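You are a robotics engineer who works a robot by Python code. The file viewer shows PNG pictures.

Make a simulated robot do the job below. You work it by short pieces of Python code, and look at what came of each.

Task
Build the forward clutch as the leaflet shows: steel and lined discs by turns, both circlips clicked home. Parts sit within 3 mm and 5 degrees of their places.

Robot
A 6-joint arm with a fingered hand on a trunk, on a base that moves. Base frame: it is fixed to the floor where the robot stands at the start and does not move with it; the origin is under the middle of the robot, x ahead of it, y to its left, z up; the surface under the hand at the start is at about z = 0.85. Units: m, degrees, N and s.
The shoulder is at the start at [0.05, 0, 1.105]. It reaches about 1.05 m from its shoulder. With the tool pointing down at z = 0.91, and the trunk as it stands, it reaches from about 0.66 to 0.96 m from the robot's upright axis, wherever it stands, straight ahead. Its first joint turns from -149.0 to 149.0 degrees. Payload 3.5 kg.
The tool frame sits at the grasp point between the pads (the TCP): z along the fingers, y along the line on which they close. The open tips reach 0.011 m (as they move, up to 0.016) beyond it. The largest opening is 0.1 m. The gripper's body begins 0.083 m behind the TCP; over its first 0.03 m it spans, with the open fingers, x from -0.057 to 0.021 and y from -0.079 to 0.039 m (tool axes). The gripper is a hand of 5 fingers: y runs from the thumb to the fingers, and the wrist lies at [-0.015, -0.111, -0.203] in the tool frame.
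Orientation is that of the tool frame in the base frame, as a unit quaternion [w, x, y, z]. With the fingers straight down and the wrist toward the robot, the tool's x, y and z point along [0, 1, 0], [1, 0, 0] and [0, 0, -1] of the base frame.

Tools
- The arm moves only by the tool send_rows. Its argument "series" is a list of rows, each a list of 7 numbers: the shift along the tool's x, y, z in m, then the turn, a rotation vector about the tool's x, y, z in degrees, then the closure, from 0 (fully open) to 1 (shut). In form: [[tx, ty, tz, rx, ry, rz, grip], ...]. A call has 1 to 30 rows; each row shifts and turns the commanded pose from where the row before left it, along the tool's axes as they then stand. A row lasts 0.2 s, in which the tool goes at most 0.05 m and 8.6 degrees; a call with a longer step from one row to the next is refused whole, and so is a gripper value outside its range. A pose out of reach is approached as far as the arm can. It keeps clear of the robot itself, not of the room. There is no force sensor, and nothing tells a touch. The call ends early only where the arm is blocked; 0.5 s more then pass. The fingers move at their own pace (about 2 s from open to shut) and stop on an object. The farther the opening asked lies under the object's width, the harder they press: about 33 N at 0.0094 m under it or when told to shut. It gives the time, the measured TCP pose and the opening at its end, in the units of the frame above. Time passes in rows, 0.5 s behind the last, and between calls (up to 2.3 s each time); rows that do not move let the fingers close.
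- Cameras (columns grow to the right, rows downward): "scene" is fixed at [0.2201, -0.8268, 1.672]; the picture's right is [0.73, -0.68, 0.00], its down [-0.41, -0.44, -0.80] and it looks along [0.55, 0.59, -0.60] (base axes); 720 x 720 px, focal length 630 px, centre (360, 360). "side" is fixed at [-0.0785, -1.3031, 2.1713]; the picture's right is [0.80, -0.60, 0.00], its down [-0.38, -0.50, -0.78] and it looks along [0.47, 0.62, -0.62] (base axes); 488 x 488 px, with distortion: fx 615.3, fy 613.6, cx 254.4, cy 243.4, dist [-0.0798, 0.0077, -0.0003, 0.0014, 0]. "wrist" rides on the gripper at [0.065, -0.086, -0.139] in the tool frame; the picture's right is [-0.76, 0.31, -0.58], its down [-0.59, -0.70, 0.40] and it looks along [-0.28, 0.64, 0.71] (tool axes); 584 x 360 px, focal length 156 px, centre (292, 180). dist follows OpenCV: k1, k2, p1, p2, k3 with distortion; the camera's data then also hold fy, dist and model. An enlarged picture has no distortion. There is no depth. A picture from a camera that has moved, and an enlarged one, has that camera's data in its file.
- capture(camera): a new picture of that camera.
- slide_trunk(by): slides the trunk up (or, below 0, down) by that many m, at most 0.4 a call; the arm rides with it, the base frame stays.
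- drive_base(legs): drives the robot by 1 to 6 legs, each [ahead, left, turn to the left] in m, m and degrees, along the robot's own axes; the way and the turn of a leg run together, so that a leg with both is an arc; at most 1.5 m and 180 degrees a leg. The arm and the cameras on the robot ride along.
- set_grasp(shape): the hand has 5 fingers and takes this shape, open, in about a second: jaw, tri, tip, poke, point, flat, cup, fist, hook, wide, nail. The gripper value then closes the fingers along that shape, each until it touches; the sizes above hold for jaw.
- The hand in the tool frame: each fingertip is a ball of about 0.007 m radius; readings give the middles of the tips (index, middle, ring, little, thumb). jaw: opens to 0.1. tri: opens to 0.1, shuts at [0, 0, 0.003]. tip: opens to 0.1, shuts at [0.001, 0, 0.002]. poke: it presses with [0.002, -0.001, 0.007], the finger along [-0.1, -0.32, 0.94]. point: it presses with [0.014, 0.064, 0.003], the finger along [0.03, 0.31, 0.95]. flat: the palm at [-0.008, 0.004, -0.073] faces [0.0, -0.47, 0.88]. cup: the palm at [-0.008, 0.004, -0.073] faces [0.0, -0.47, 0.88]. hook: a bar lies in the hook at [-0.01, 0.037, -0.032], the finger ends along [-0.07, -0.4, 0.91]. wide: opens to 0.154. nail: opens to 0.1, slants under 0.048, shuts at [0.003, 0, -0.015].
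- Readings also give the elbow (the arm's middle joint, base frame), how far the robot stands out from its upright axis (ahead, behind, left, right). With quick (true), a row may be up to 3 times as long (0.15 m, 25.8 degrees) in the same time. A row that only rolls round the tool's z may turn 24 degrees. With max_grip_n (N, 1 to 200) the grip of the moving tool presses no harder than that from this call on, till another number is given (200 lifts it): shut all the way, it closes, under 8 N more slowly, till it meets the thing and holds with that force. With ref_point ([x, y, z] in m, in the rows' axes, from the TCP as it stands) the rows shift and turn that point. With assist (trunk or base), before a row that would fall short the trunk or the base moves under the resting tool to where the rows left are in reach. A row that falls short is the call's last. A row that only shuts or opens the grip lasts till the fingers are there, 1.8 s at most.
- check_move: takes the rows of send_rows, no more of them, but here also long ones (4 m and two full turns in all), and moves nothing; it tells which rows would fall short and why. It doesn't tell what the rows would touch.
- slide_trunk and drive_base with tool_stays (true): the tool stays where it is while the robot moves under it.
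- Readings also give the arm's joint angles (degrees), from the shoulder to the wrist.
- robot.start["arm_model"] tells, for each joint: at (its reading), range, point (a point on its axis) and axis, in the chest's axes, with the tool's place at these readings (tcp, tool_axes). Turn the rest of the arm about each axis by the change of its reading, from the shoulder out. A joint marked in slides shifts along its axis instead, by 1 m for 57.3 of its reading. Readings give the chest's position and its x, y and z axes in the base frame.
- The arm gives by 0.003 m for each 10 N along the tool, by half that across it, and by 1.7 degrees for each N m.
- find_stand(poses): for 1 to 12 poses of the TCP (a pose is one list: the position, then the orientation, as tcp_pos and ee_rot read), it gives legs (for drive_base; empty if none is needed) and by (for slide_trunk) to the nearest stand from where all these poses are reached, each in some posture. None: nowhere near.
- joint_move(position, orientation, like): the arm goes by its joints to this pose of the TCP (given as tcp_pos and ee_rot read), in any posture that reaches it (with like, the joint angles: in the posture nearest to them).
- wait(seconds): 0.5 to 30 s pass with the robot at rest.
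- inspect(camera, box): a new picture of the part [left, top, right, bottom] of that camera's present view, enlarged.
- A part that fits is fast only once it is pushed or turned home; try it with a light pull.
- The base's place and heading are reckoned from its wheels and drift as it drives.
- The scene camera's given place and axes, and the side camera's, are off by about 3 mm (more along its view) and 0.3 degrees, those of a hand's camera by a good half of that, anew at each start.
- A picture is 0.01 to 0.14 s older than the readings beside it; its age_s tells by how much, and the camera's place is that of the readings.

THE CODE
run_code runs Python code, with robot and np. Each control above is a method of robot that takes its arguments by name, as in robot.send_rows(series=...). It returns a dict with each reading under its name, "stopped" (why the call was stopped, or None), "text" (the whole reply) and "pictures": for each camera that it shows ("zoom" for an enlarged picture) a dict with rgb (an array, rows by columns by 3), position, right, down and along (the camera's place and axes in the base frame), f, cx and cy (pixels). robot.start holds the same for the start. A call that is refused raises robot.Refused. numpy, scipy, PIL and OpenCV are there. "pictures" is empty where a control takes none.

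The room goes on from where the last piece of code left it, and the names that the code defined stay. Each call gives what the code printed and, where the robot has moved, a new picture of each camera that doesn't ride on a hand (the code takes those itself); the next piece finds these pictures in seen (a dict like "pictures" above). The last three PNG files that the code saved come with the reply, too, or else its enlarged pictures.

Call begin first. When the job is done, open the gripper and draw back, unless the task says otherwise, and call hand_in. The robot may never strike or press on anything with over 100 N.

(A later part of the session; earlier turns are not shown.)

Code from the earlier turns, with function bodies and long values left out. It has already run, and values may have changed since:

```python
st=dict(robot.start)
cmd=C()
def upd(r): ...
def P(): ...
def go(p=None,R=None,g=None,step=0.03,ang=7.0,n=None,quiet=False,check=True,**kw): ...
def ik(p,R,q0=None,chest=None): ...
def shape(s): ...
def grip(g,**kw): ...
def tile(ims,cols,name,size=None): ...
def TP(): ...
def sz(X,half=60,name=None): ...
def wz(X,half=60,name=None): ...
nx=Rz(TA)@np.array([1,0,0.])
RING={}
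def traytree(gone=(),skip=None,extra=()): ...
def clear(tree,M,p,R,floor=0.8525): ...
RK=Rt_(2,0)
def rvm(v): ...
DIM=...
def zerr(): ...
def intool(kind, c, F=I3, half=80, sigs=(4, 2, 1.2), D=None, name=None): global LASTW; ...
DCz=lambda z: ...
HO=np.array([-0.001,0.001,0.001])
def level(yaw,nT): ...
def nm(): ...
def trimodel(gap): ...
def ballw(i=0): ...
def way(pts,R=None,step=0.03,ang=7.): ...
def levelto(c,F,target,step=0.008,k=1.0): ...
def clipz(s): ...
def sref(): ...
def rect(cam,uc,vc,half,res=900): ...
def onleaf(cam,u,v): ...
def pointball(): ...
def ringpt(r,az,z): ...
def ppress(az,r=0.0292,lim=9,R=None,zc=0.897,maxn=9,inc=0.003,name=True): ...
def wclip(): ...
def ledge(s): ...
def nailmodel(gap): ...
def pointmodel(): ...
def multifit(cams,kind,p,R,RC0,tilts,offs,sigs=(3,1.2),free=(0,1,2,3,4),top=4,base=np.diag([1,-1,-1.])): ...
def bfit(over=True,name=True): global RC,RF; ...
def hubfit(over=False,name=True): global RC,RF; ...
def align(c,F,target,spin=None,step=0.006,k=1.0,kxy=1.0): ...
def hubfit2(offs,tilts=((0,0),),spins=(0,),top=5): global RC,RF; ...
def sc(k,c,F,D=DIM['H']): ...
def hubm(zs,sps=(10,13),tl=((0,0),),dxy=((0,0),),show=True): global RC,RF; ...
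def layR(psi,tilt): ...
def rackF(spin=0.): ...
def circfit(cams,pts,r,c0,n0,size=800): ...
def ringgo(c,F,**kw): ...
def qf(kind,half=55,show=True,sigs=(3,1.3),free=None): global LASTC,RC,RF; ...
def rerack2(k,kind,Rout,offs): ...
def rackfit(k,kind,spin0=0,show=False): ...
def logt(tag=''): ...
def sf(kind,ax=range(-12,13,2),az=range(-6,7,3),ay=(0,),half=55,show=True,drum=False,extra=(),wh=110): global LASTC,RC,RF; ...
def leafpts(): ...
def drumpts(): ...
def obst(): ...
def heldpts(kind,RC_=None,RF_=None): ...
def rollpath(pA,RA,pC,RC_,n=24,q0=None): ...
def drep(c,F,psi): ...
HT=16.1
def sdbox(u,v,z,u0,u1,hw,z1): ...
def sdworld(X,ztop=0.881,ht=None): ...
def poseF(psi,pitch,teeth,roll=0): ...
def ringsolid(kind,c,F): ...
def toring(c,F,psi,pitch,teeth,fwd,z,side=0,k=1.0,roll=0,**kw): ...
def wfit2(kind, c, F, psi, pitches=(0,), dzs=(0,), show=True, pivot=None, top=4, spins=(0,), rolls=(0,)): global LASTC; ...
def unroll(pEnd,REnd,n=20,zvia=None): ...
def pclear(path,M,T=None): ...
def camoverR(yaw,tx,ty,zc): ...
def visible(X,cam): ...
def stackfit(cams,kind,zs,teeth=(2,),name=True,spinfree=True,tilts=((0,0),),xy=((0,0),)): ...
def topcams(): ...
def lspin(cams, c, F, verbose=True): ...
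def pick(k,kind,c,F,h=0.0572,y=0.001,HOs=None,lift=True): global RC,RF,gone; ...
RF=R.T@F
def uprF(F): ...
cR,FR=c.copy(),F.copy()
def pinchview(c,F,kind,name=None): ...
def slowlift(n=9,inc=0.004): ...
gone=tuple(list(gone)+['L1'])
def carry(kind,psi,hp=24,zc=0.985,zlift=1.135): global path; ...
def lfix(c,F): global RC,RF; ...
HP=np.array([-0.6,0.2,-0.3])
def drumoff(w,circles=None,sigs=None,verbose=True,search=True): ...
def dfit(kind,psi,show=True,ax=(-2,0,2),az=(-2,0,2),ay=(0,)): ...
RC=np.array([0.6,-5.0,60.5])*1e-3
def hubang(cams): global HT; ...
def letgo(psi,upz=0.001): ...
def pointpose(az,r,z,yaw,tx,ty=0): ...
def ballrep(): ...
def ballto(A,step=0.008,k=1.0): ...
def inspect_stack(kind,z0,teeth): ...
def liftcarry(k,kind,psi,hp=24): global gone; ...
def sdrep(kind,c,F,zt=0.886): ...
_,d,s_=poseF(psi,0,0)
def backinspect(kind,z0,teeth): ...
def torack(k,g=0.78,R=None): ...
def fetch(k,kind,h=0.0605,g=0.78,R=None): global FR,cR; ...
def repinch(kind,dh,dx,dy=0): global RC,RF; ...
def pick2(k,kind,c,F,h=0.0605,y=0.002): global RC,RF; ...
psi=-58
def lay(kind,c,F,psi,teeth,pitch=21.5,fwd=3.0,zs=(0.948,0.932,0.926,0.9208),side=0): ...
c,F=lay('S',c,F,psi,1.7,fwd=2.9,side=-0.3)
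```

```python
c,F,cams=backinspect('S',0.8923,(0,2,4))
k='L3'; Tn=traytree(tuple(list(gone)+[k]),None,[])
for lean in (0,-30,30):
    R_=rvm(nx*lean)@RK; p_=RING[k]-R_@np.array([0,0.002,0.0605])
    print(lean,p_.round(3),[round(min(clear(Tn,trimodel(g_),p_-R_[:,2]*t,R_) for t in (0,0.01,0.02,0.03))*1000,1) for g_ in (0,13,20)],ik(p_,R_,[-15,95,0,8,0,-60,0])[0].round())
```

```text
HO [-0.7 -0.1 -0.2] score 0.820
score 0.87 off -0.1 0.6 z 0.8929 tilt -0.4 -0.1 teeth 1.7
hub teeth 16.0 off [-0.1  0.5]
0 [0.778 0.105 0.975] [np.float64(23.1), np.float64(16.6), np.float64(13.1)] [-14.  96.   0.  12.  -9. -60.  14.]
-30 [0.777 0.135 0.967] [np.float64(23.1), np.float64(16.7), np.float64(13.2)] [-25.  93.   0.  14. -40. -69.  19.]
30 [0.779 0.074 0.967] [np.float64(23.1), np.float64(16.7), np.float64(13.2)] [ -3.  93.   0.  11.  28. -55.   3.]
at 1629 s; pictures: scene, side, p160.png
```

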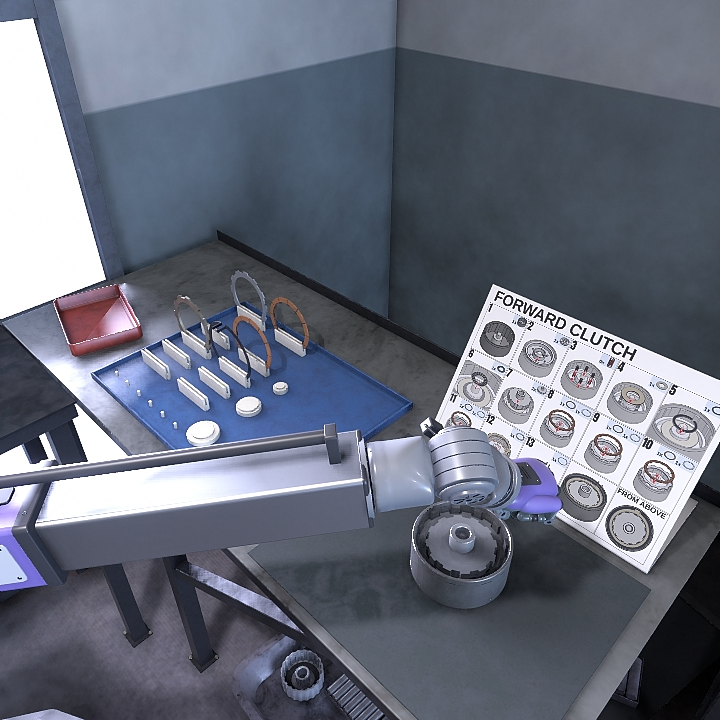

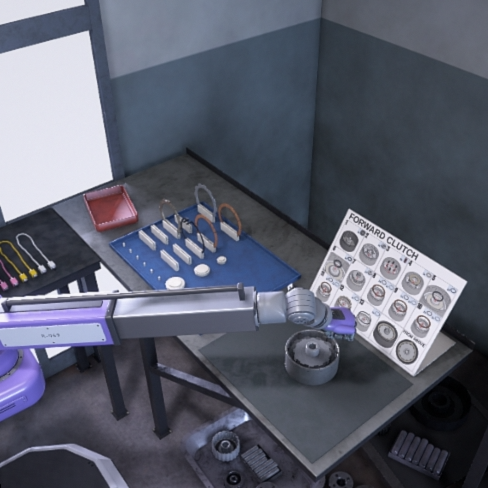

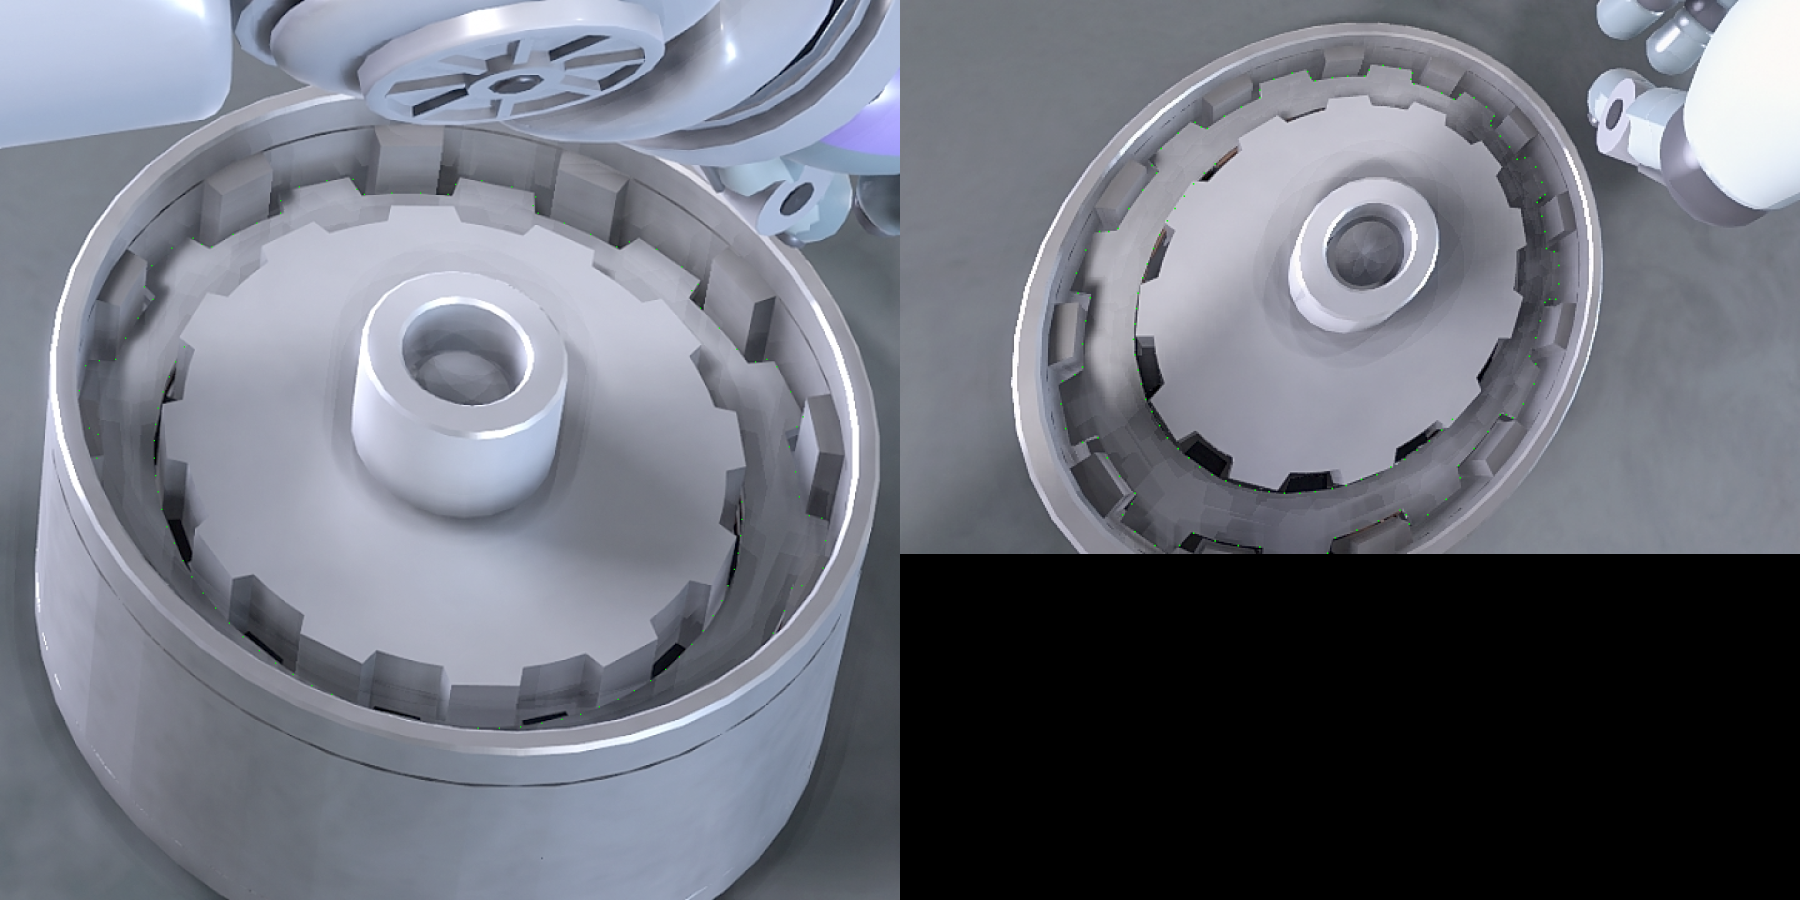

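```python
def pick2(k,kind,c,F,h=0.062,y=0.002):
    global RC,RF
    want=np.array([0,y,h]); offs=[np.array([-0.0017,0.0022,0.001])]*3; errs=[P()-cmd.p]
    def tgt():
        o=np.mean(offs,0); z=cmd.R[:,2]; o=o+z*((np.mean(errs,0)-o)@z); return c-cmd.R@want-o
    for dz in (0.028,0.014,0.006,0.002):
        go(tgt()-cmd.R[:,2]*dz,step=0.006,quiet=True); errs.append(P()-cmd.p)
        if dz>0.003: HO[:]=cmd.p+np.mean(offs,0)-TP()[0]; intool(kind,c,F=F,half=100); offs=offs+[TP()[0]+HO-cmd.p]
    print('offs',(np.array(offs[3:])*1000).round(1).tolist(),'errs',(np.array(errs)[:,2]*1000).round(1))
    go(tgt(),step=0.004,quiet=True); HO[:]=(c-cmd.R@np.array([0,y,h-0.001]))-TP()[0]
    grip(0.88); grip(0.95); grip(1.0,max_grip_n=200); upd(robot.wait(seconds=1.5)); logt()
    t=np.array(st['fingertips'])
    if (t[0,1]+t[1,1])/2-t[4,1]>0.0115+DIM[kind]['t']: raise RuntimeError('not shut')
    p,R=TP(); RC=want.copy(); RF=R.T@F
    c,F=sf(kind,ax=(-2,0,2),az=(0,),show=False); pinchview(c,F,kind)
    print('lean at top %.1f mm'%(-F[2,2]*0.11*1000),'read h %.1f'%((cR-P())@cmd.R[:,2]*1000))
    return c,F
c,F=fetch('L3','L',h=0.0618,g=0.82)
```

```text
hand off [ 2.6 -2.  -1.4] score 0.785
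ring c [0.7798 0.105  0.9148] n [ 0.999  0.042 -0.002] score 0.718 {}
in tool [ 1.6 -3.2 96.6] HO [ 0.6  0.4 -0.9] tilt -0.1 twist 0.4 spin 0.0
 groove phase 2.3 strength 8.2
in tool [ 1.9  0.3 89.8] HO [-0.6  1.1  2.9]
in tool [ 1.4  0.1 73. ] HO [-0.2  0.9 -0.9]
in tool [ 1.6  1.9 68.1] HO [-1.5  0.3  1.4]
offs [[-0.2, 0.2, 3.5], [0.5, 0.3, -0.5], [-1.0, -0.2, 2.1]] errs [3.5 1.2 0.8 1.4 1.3]
 1644.0 [[8.8, 5.1, 2.6], [-8.8, 6.4, 2.3], [0.3, -5.5, 2.2]] 0.0001 [ 1.8 -1.5  0.2]
score 0.719 c [0.7803 0.1063 0.9138] n [0.999 0.052 0.008]
 RC [ 0.9  2.2 62.1] n [ 0.022  1.    -0.005] tip R [60.  60.6 59.9] tip n [ 3.3  4.2 -7.5]
true tips R [58.  58.6 57.9]
lean at top -0.9 mm read h 60.4
at 1644 s; pictures: scene, side, p161.png
```

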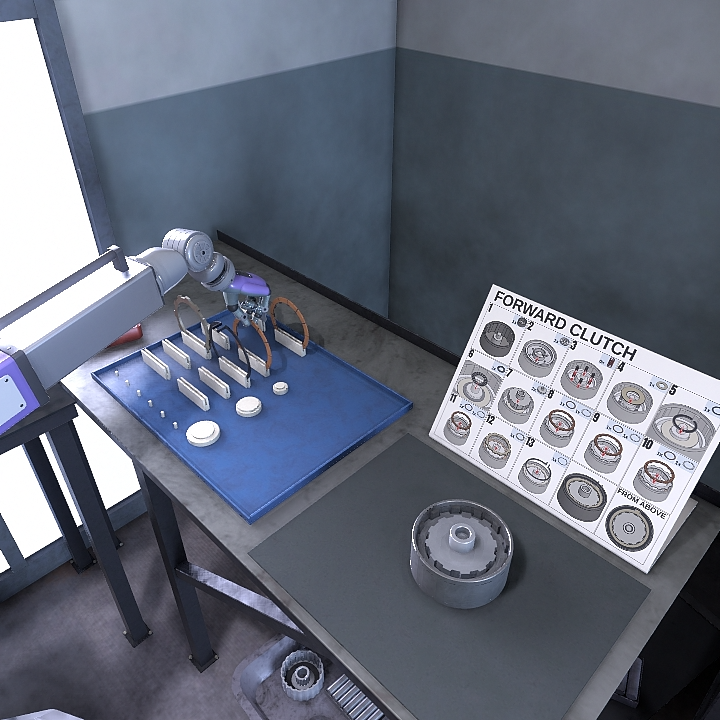

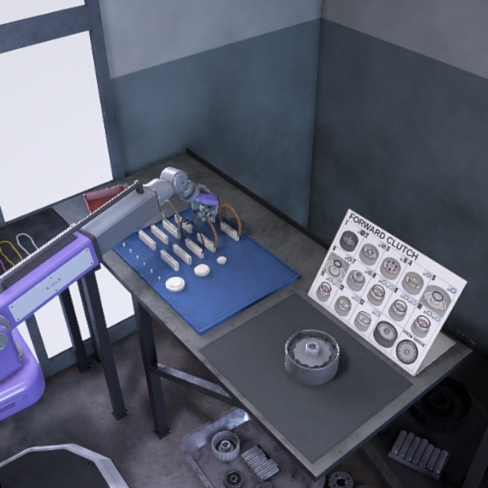

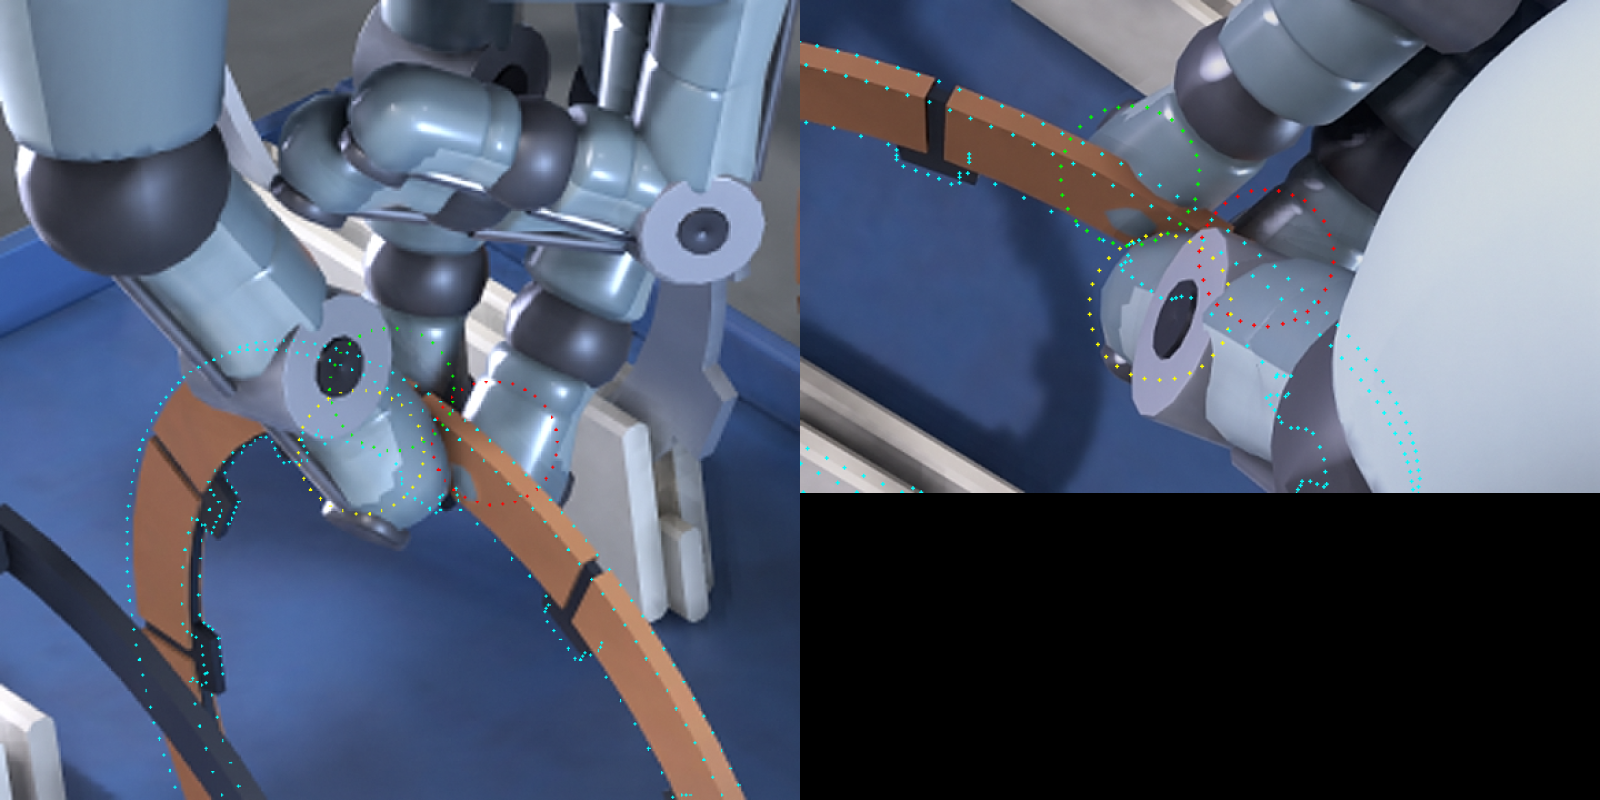

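```python
HO[:]=HO+[0.001,0,-0.002]
c,F=repinch('L',0.0025,-0.0005); print('read h %.1f'%((cR-P())@cmd.R[:,2]*1000))
```

```text
1650.1 [[8.7, 5.2, 1.5], [-8.6, 5.7, 2.8], [0.1, -5.9, 1.3]] 0.0 [ 1.8 -1.7  0.3]
score 0.717 c [0.7802 0.1058 0.9139] n [0.999 0.047 0.005]
 RC [ 0.6  1.7 62.5] n [ 0.017  1.    -0.003] tip R [61.5 60.4 61.2] tip n [ 3.8  4.  -7.4]
true tips R [59.5 58.4 59.2]
lean at top -0.5 mm
read h 63.0
at 1650 s; pictures: scene, side, p162.png
```

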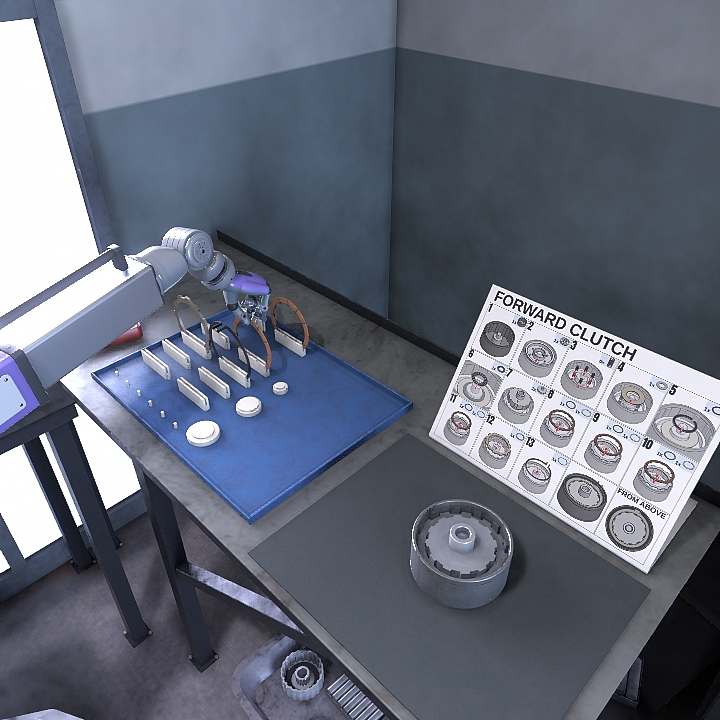

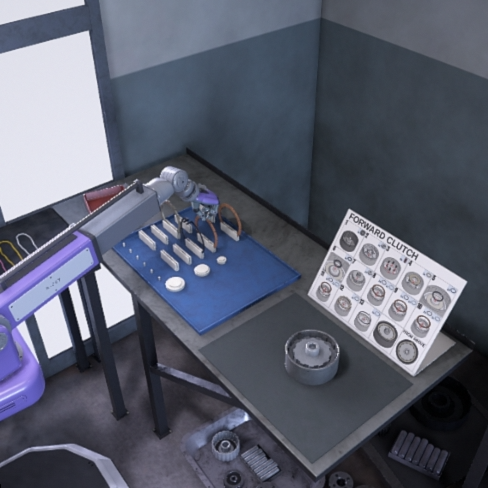

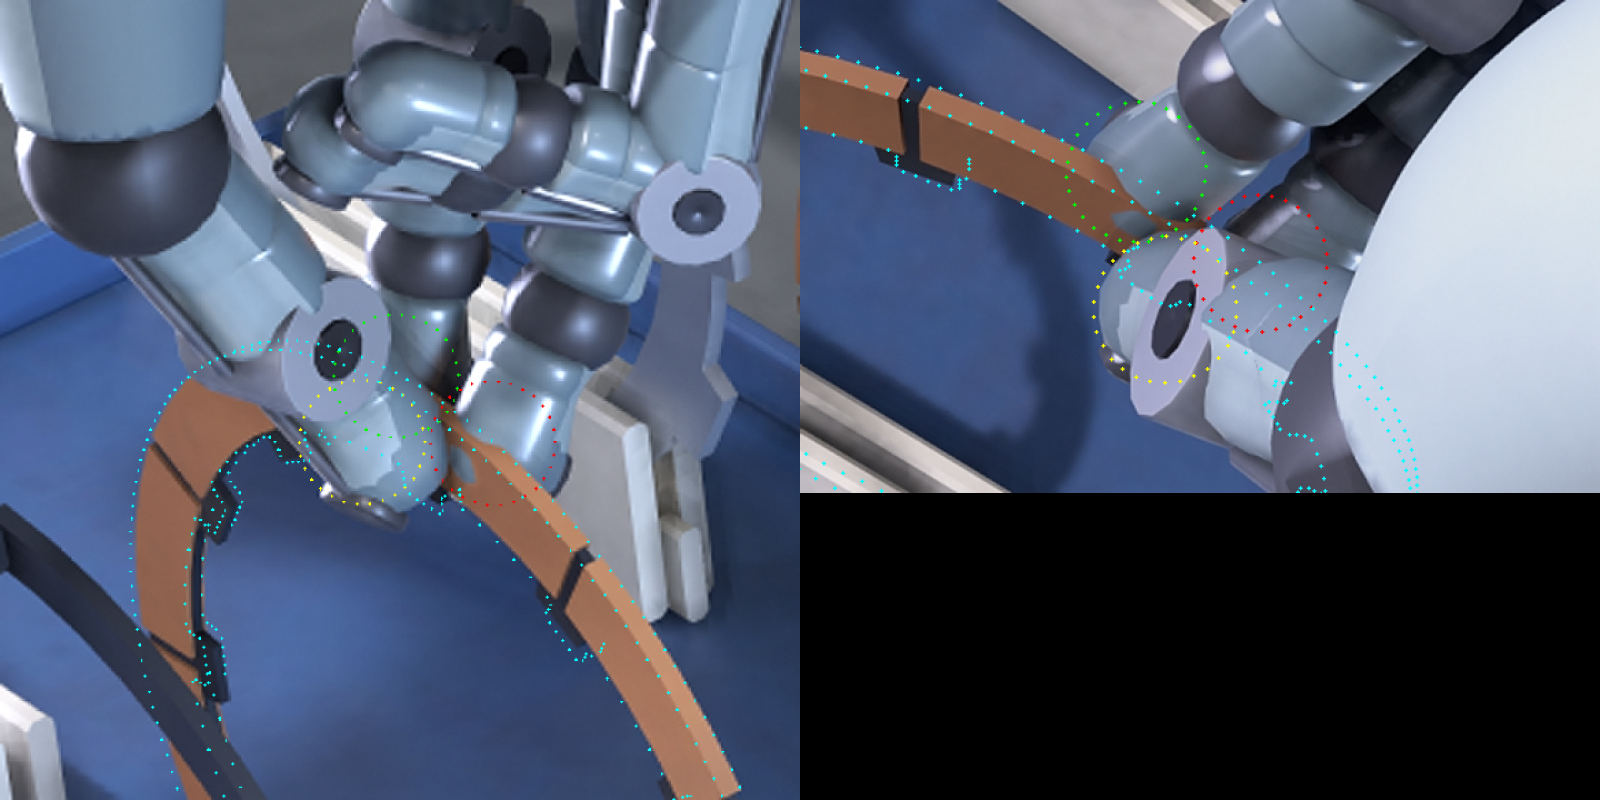

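```python
psi=-59
c,F=liftcarry('L3','L',psi)
hubang(LASTC); TE=(HT-15)%30
c,F=lay('L',c,F,psi,TE,pitch=21,fwd=3.0,zs=(0.948,0.932,0.926,0.9203))
```

```text
1650.8 [[8.7, 5.2, 1.5], [-8.6, 5.7, 2.8], [0.1, -5.9, 1.3]] 0.0 [ 1.  -3.1  0.9]
 1651.5 [[8.7, 5.2, 1.5], [-8.6, 5.7, 2.8], [0.1, -5.9, 1.3]] 0.0 [ 0.3 -2.1 -0.5]
 1652.2 [[8.7, 5.2, 1.5], [-8.6, 5.7, 2.8], [0.1, -5.9, 1.3]] 0.0 [ 1.  -1.5 -0.1]
 1652.9 [[8.7, 5.2, 1.5], [-8.8, 5.4, 2.9], [0.1, -5.9, 1.3]] 0.0 [ 0.9 -2.1  0.4]
 1653.5 [[8.7, 5.2, 1.5], [-8.8, 5.4, 2.9], [0.1, -5.9, 1.3]] 0.0 [ 2.1 -2.2  0.3]
 1654.3 [[8.7, 5.2, 1.5], [-8.8, 5.4, 2.9], [0.1, -5.9, 1.3]] 0.0 [ 2.9 -1.2  1.2]
 1655.1 [[8.8, 5.8, 1.8], [-8.8, 5.4, 2.9], [0.1, -5.9, 1.3]] 0.0 [ 1.3 -2.5  2.1]
 1655.8 [[8.8, 5.8, 1.8], [-8.8, 5.4, 2.9], [0.1, -5.9, 1.3]] 0.0 [ 1.7 -1.2  1.3]
 1656.6 [[8.8, 5.8, 1.8], [-8.8, 5.4, 2.9], [0.1, -5.9, 1.3]] 0.0 [ 1.8 -0.8  0.8]
score 0.818 c [0.7792 0.1062 0.9506] n [ 1.     0.019 -0.013]
 RC [ 0.6  0.7 62. ] n [-0.01   1.     0.016] tip R [60.9 59.9 60.6] tip n [ 4.1  3.9 -7.5]
path clear 21 [  21.   98.    0.   12.  -18.  -74. -141.]
 1658.3 [[8.8, 5.8, 1.8], [-8.8, 5.4, 2.9], [0.1, -5.9, 1.3]] 0.0 [ 1.1 -1.8  0.8]
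 1663.0 [[8.8, 5.8, 1.8], [-8.8, 5.4, 2.9], [-1.2, -6.0, 2.1]] 0.0 [-0.4 -0.8  0.4]
 1668.3 [[9.3, 2.9, 1.0], [-8.8, 5.4, 2.9], [-0.7, -7.1, 2.8]] 0.0 [ 0.2 -0.3  1. ]
score 0.777 c [ 0.6827 -0.4066  0.9896] n [ 0.541  0.57  -0.619]
 RC [ 1.8  0.4 62.4] n [ 0.011  1.    -0.011] tip R [61.8 60.3 59.7] tip n [ 3.3  5.5 -6.9]
 1672.6 [[9.9, 4.1, 1.2], [-8.8, 5.4, 2.9], [-0.7, -7.1, 2.8]] 0.0 [-0.4 -0.3  0.8]
HO [-1.   0.1 -0.3] score 0.739
score 0.764 c [ 0.7153 -0.5052  0.9824] n [-0.274  0.396 -0.877]
 RC [ 1.5  4.1 61. ] n [ 0.034  0.996 -0.083] tip R [60.2 58.8 59. ] tip n [ 5.3  5.8 -6.4]
 groove phase -2.1 strength 11.2
 ring: fwd -2.9 side -2.1 z 0.9824 | pitch 28.7 roll 1.7 | teeth 1.2 | far z 0.9547 near z 1.0100
hub teeth 15.9 off [0.2 0.6]
HO [-0.7 -0.  -1.2] score 0.663
score 0.791 c [ 0.72   -0.5088  0.9469] n [-0.177  0.323 -0.93 ]
 RC [ 0.7  4.4 60.5] n [ 0.017  0.995 -0.094] tip R [59.8 57.8 58.3] tip n [ 5.5  4.3 -6.2]
 groove phase -0.2 strength 13.4
 ring: fwd 2.7 side 0.4 z 0.9467 | pitch 21.5 roll -1.0 | teeth 1.2 | far z 0.9256 near z 0.9678
 1674.2 [[9.9, 4.1, 1.2], [-9.2, 3.5, 3.4], [-0.3, -7.3, 3.1]] 0.0 [-2.1 -1.   0.6]
HO [-1.3 -0.3 -0.6] score 0.723
score 0.792 c [ 0.721  -0.5084  0.9318] n [-0.129  0.35  -0.928]
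 RC [-0.4  5.3 60.7] n [-0.054  0.993 -0.102] tip R [59.2 57.9 58.7] tip n [ 5.7  4.5 -5.8]
 groove phase -1.2 strength 12.9
 ring: fwd 2.8 side 1.2 z 0.9317 | pitch 21.7 roll -4.0 | teeth 1.5 | far z 0.9105 near z 0.9530
 1675.1 [[9.1, 5.6, 2.0], [-9.2, 3.5, 3.4], [0.1, -6.4, 2.9]] 0.0 [ 0.1 -0.   0.8]
HO [-0.8  0.4 -0.6] score 0.755
score 0.804 c [ 0.7199 -0.5091  0.926 ] n [-0.183  0.31  -0.933]
 RC [-0.4  5.6 61.1] n [-0.056  0.993 -0.108] tip R [59.6 58.2 59.2] tip n [ 5.9  4.7 -5.6]
 groove phase -0.5 strength 12.4
 ring: fwd 3.0 side -0.1 z 0.9259 | pitch 21.0 roll -0.1 | teeth 1.4 | far z 0.9052 near z 0.9465
 1676.1 [[9.1, 5.6, 2.0], [-9.2, 3.5, 3.4], [0.1, -6.4, 2.9]] 0.0 [-1.8 -0.7  0.9]
HO [-1.5  0.5 -0.1] score 0.767
score 0.802 c [ 0.7196 -0.5087  0.9201] n [-0.189  0.306 -0.933]
 RC [ 0.3  5.3 60.7] n [-0.05   0.993 -0.108] tip R [59.  57.9 58.7] tip n [ 6.2  4.9 -5.4]
 groove phase 0.4 strength 12.2
 ring: fwd 2.4 side 0.0 z 0.9201 | pitch 20.9 roll 0.4 | teeth 1.1 | far z 0.8996 near z 0.9405
 1676.8 [[9.1, 5.6, 2.0], [-9.2, 3.5, 3.4], [0.1, -6.4, 2.9]] 0.0 [ 0.2 -0.3 -1.5]
 clear [spline,hubtooth,wall,hub] [ 1.  -0.7  5.2 -0.9] at az [-105.  -47. -128.  -59.]
at 1677 s; pictures: scene, side, p163.png, p164.png
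```

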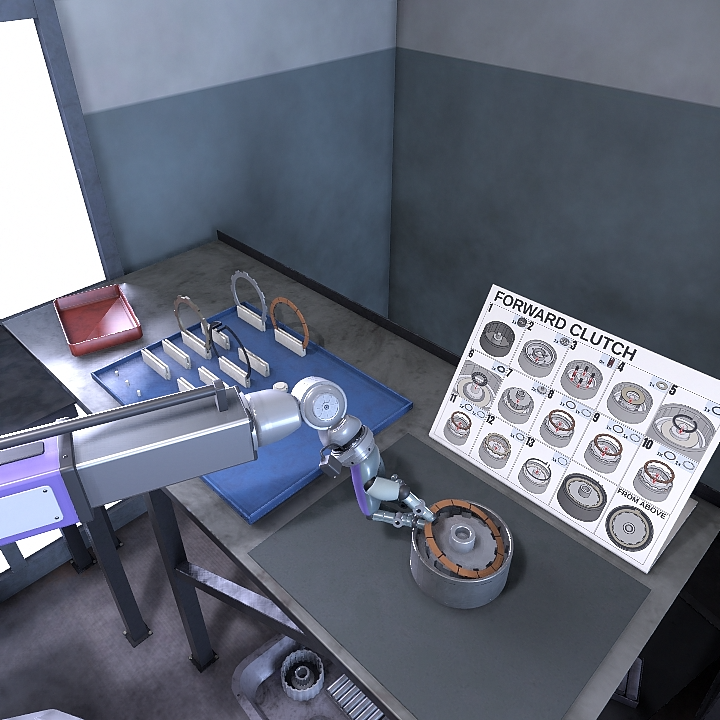

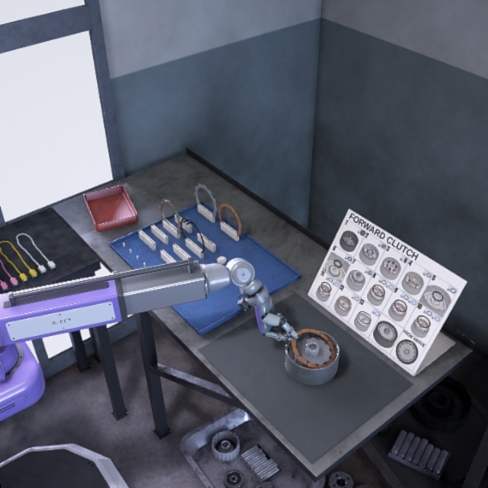

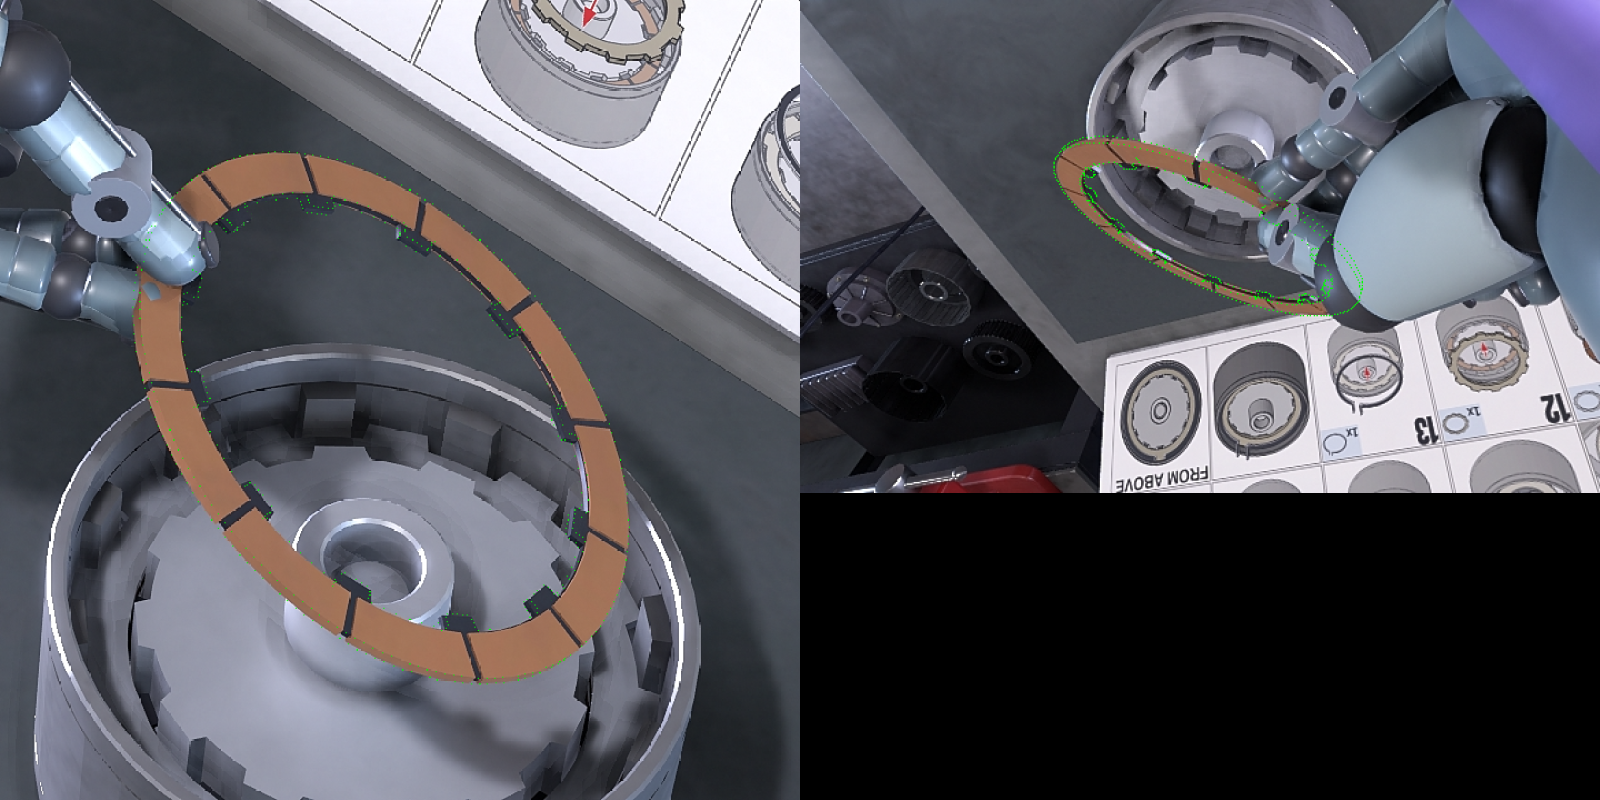

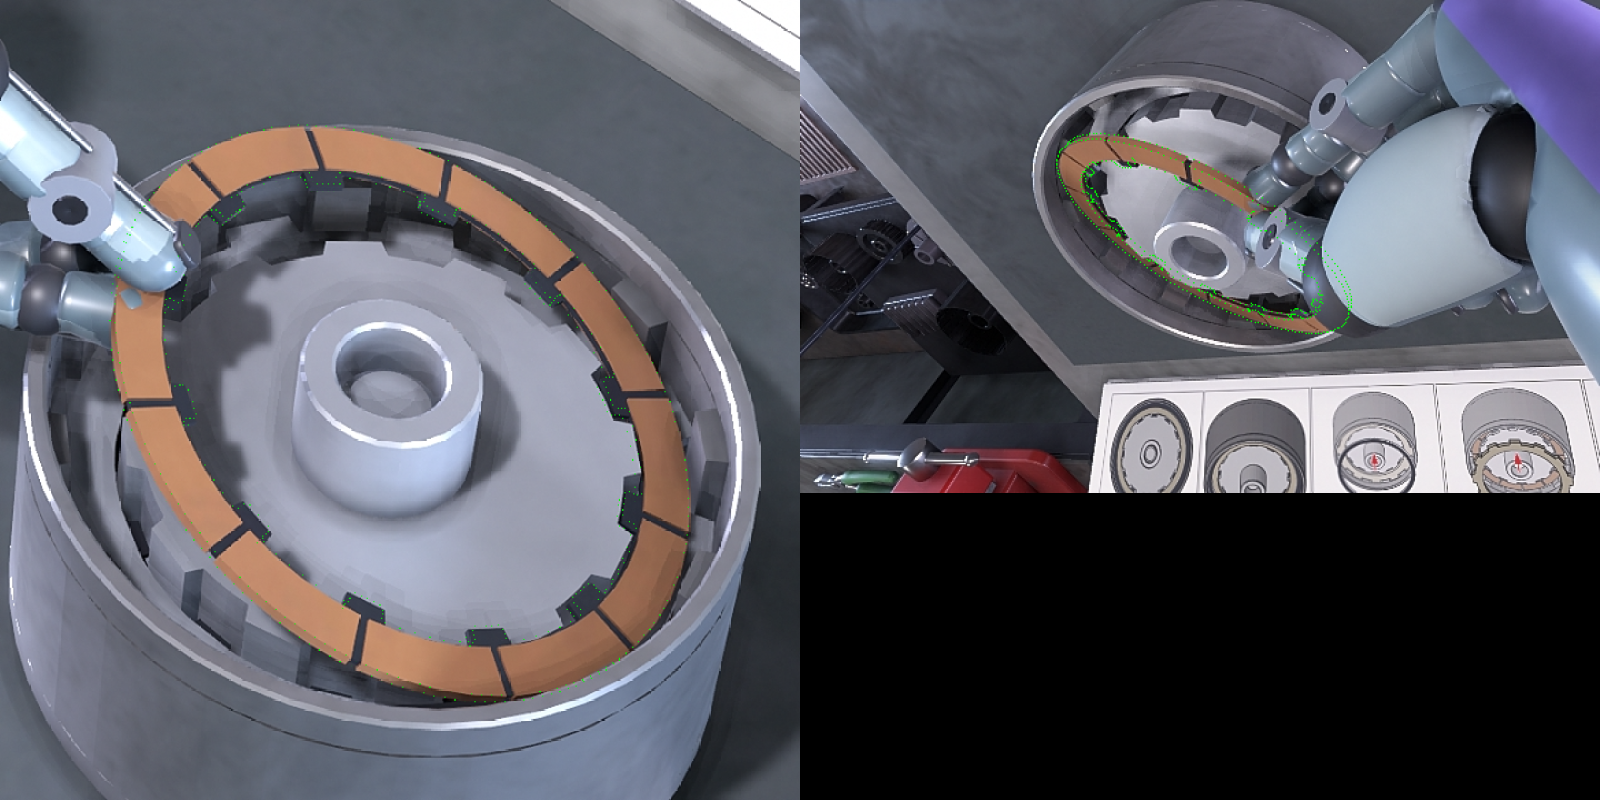

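```python
cams=letgo(psi,upz=0.003)
```

```text
1678.4 [[8.9, 10.7, 2.9], [-9.3, 9.5, 3.1], [-0.9, -13.0, 3.9]] 0.0085 [-1.4 -0.2  1.3]
 1681.8 [[8.9, 10.7, 2.9], [-8.8, 11.3, 3.8], [-0.4, -11.1, 3.3]] 0.0079 [-1.2 -0.2 -0.6]
HO [-0.9  1.2 -0.3] score 0.861
at 1682 s; pictures: scene, side, p165.png
```

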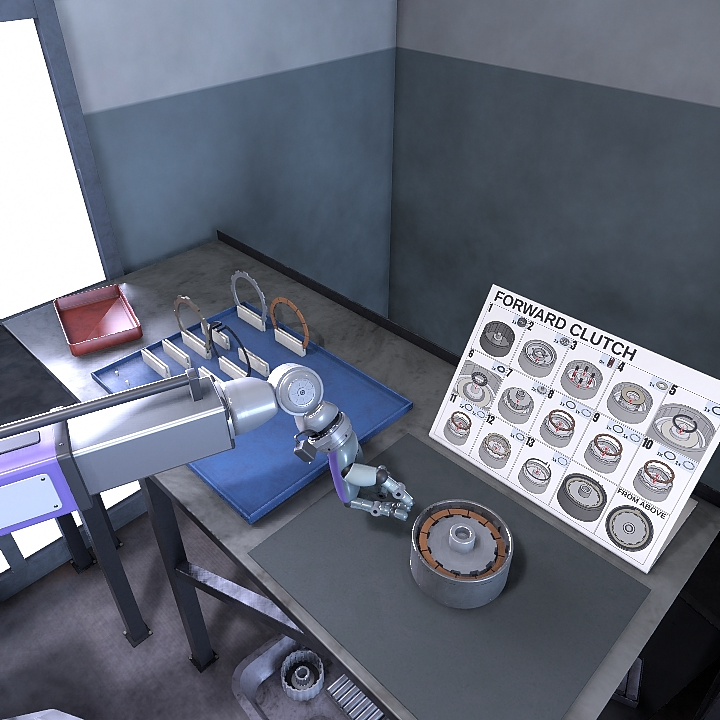

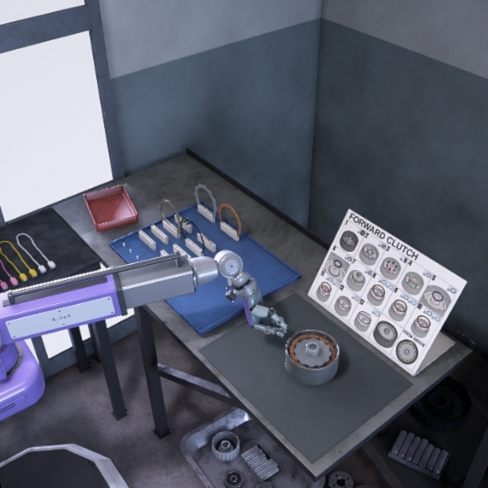

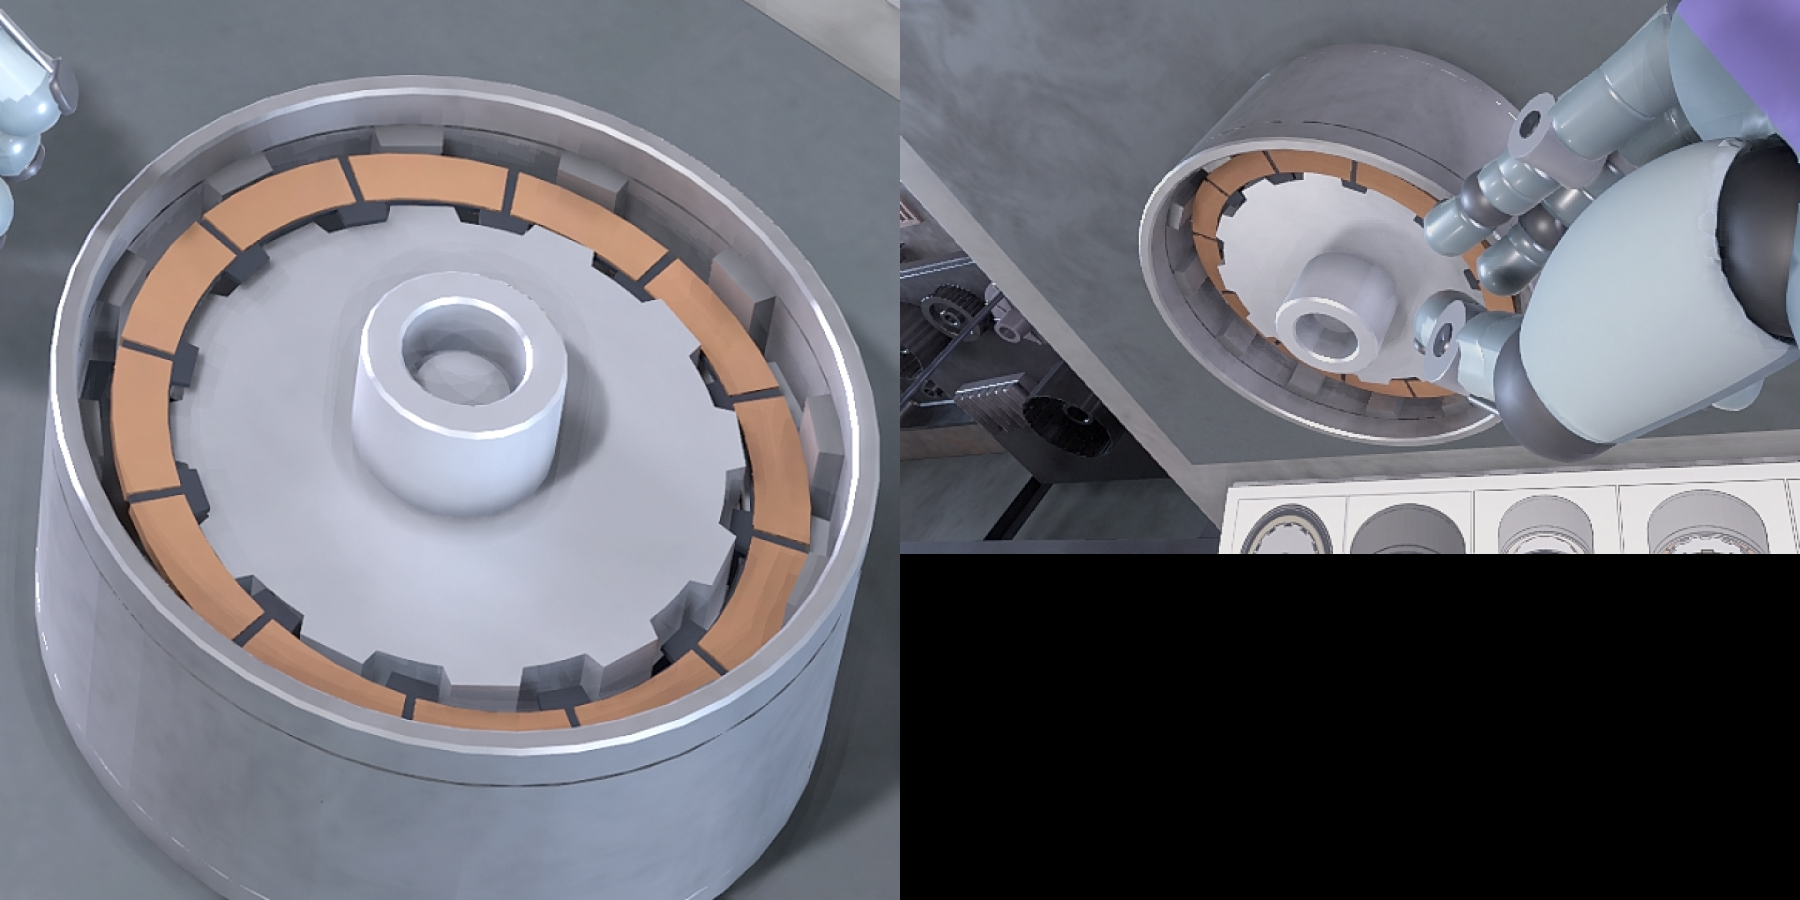

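```python
tl=[(t*d[0],t*d[1]) for t in (5,6,7,8)]
c,F=stackfit(cams,'L',np.arange(0.899,0.904,0.001),teeth=(0,1,2),tilts=tl,xy=[(f*d[0],f*d[1]) for f in (0,1,2)],name=False); drep(c,F,psi); sdrep('L',c,F)
def topoint(az,yaw=-30,tx=15,r=0.058):
    pP,RP=pointpose(az,r,0.985,yaw,tx)
    way([(cmd.p+[0,0,0.045],cmd.R)],step=0.02)
    path=unroll(pP+[0,0,0.02],RP); assert pclear(path,trimodel(12))>15
    way(path,step=0.03,ang=8); shape('point'); upd(robot.wait(seconds=1)); HO[:]=HP*1e-3
    ballto(ringpt(r,az,0.935),step=0.015); drumoff(wz(DCz(0.9),100)); ballrep()
def nudge(az,r=0.057,zc=0.920,n=5,out=0.0):
    ballto(ringpt(r,az,zc+0.005),step=0.005); ballto(ringpt(r,az,zc),step=0.003); ballrep(); ims=[]
    u=np.array([np.cos(np.radians(az)),np.sin(np.radians(az)),0]); e0=min(max(zerr(),0),1.5)
    for i in range(n):
        go(cmd.p+[0,0,-0.002]+u*out*(i>=2),step=0.003,quiet=True); ballrep(); ims.append(sz(DCz(0.905),50)['rgb'])
        if zerr()-e0>3.2: break
    ims.append(wz(DCz(0.9),90)['rgb']); tile(ims,3,nm(),size=560)
topoint(121); nudge(121,out=0.0005)
```

```text
score 0.84 off 0.7 -0.9 z 0.9013 tilt 1.3 -6.2 teeth 1.8
 ring: fwd 1.1 side 0.1 z 0.9013 | pitch 6.0 roll -2.0 | teeth 1.7 | far z 0.8953 near z 0.9073
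 clear [spline,hubtooth,wall,hub] [ 0.  -0.4  4.7 -0.7] at az [-42. 161. -40. 151.]
HO [-0.5  0.7 -1.3] score 0.605
 ball r 58.3 az 121.0 z 0.9341 zerr 0.7 [14.1 61.6 -2.7]
 ball r 55.8 az 121.0 z 0.9205 zerr 0.8 [14.1 61.6 -2.7]
 ball r 56.9 az 120.8 z 0.9177 zerr -0.8 [14.1 61.6 -2.7]
 ball r 56.4 az 121.2 z 0.9155 zerr -1.1 [14.1 61.6 -2.7]
 ball r 56.9 az 121.2 z 0.9135 zerr -1.4 [14.1 61.6 -2.7]
 ball r 57.5 az 122.7 z 0.9124 zerr -0.1 [12.9 60.2 -2.6]
 ball r 55.7 az 119.8 z 0.9111 zerr 0.1 [14.2 63.1 -4. ]
at 1696 s; pictures: scene, side, p166.png
```

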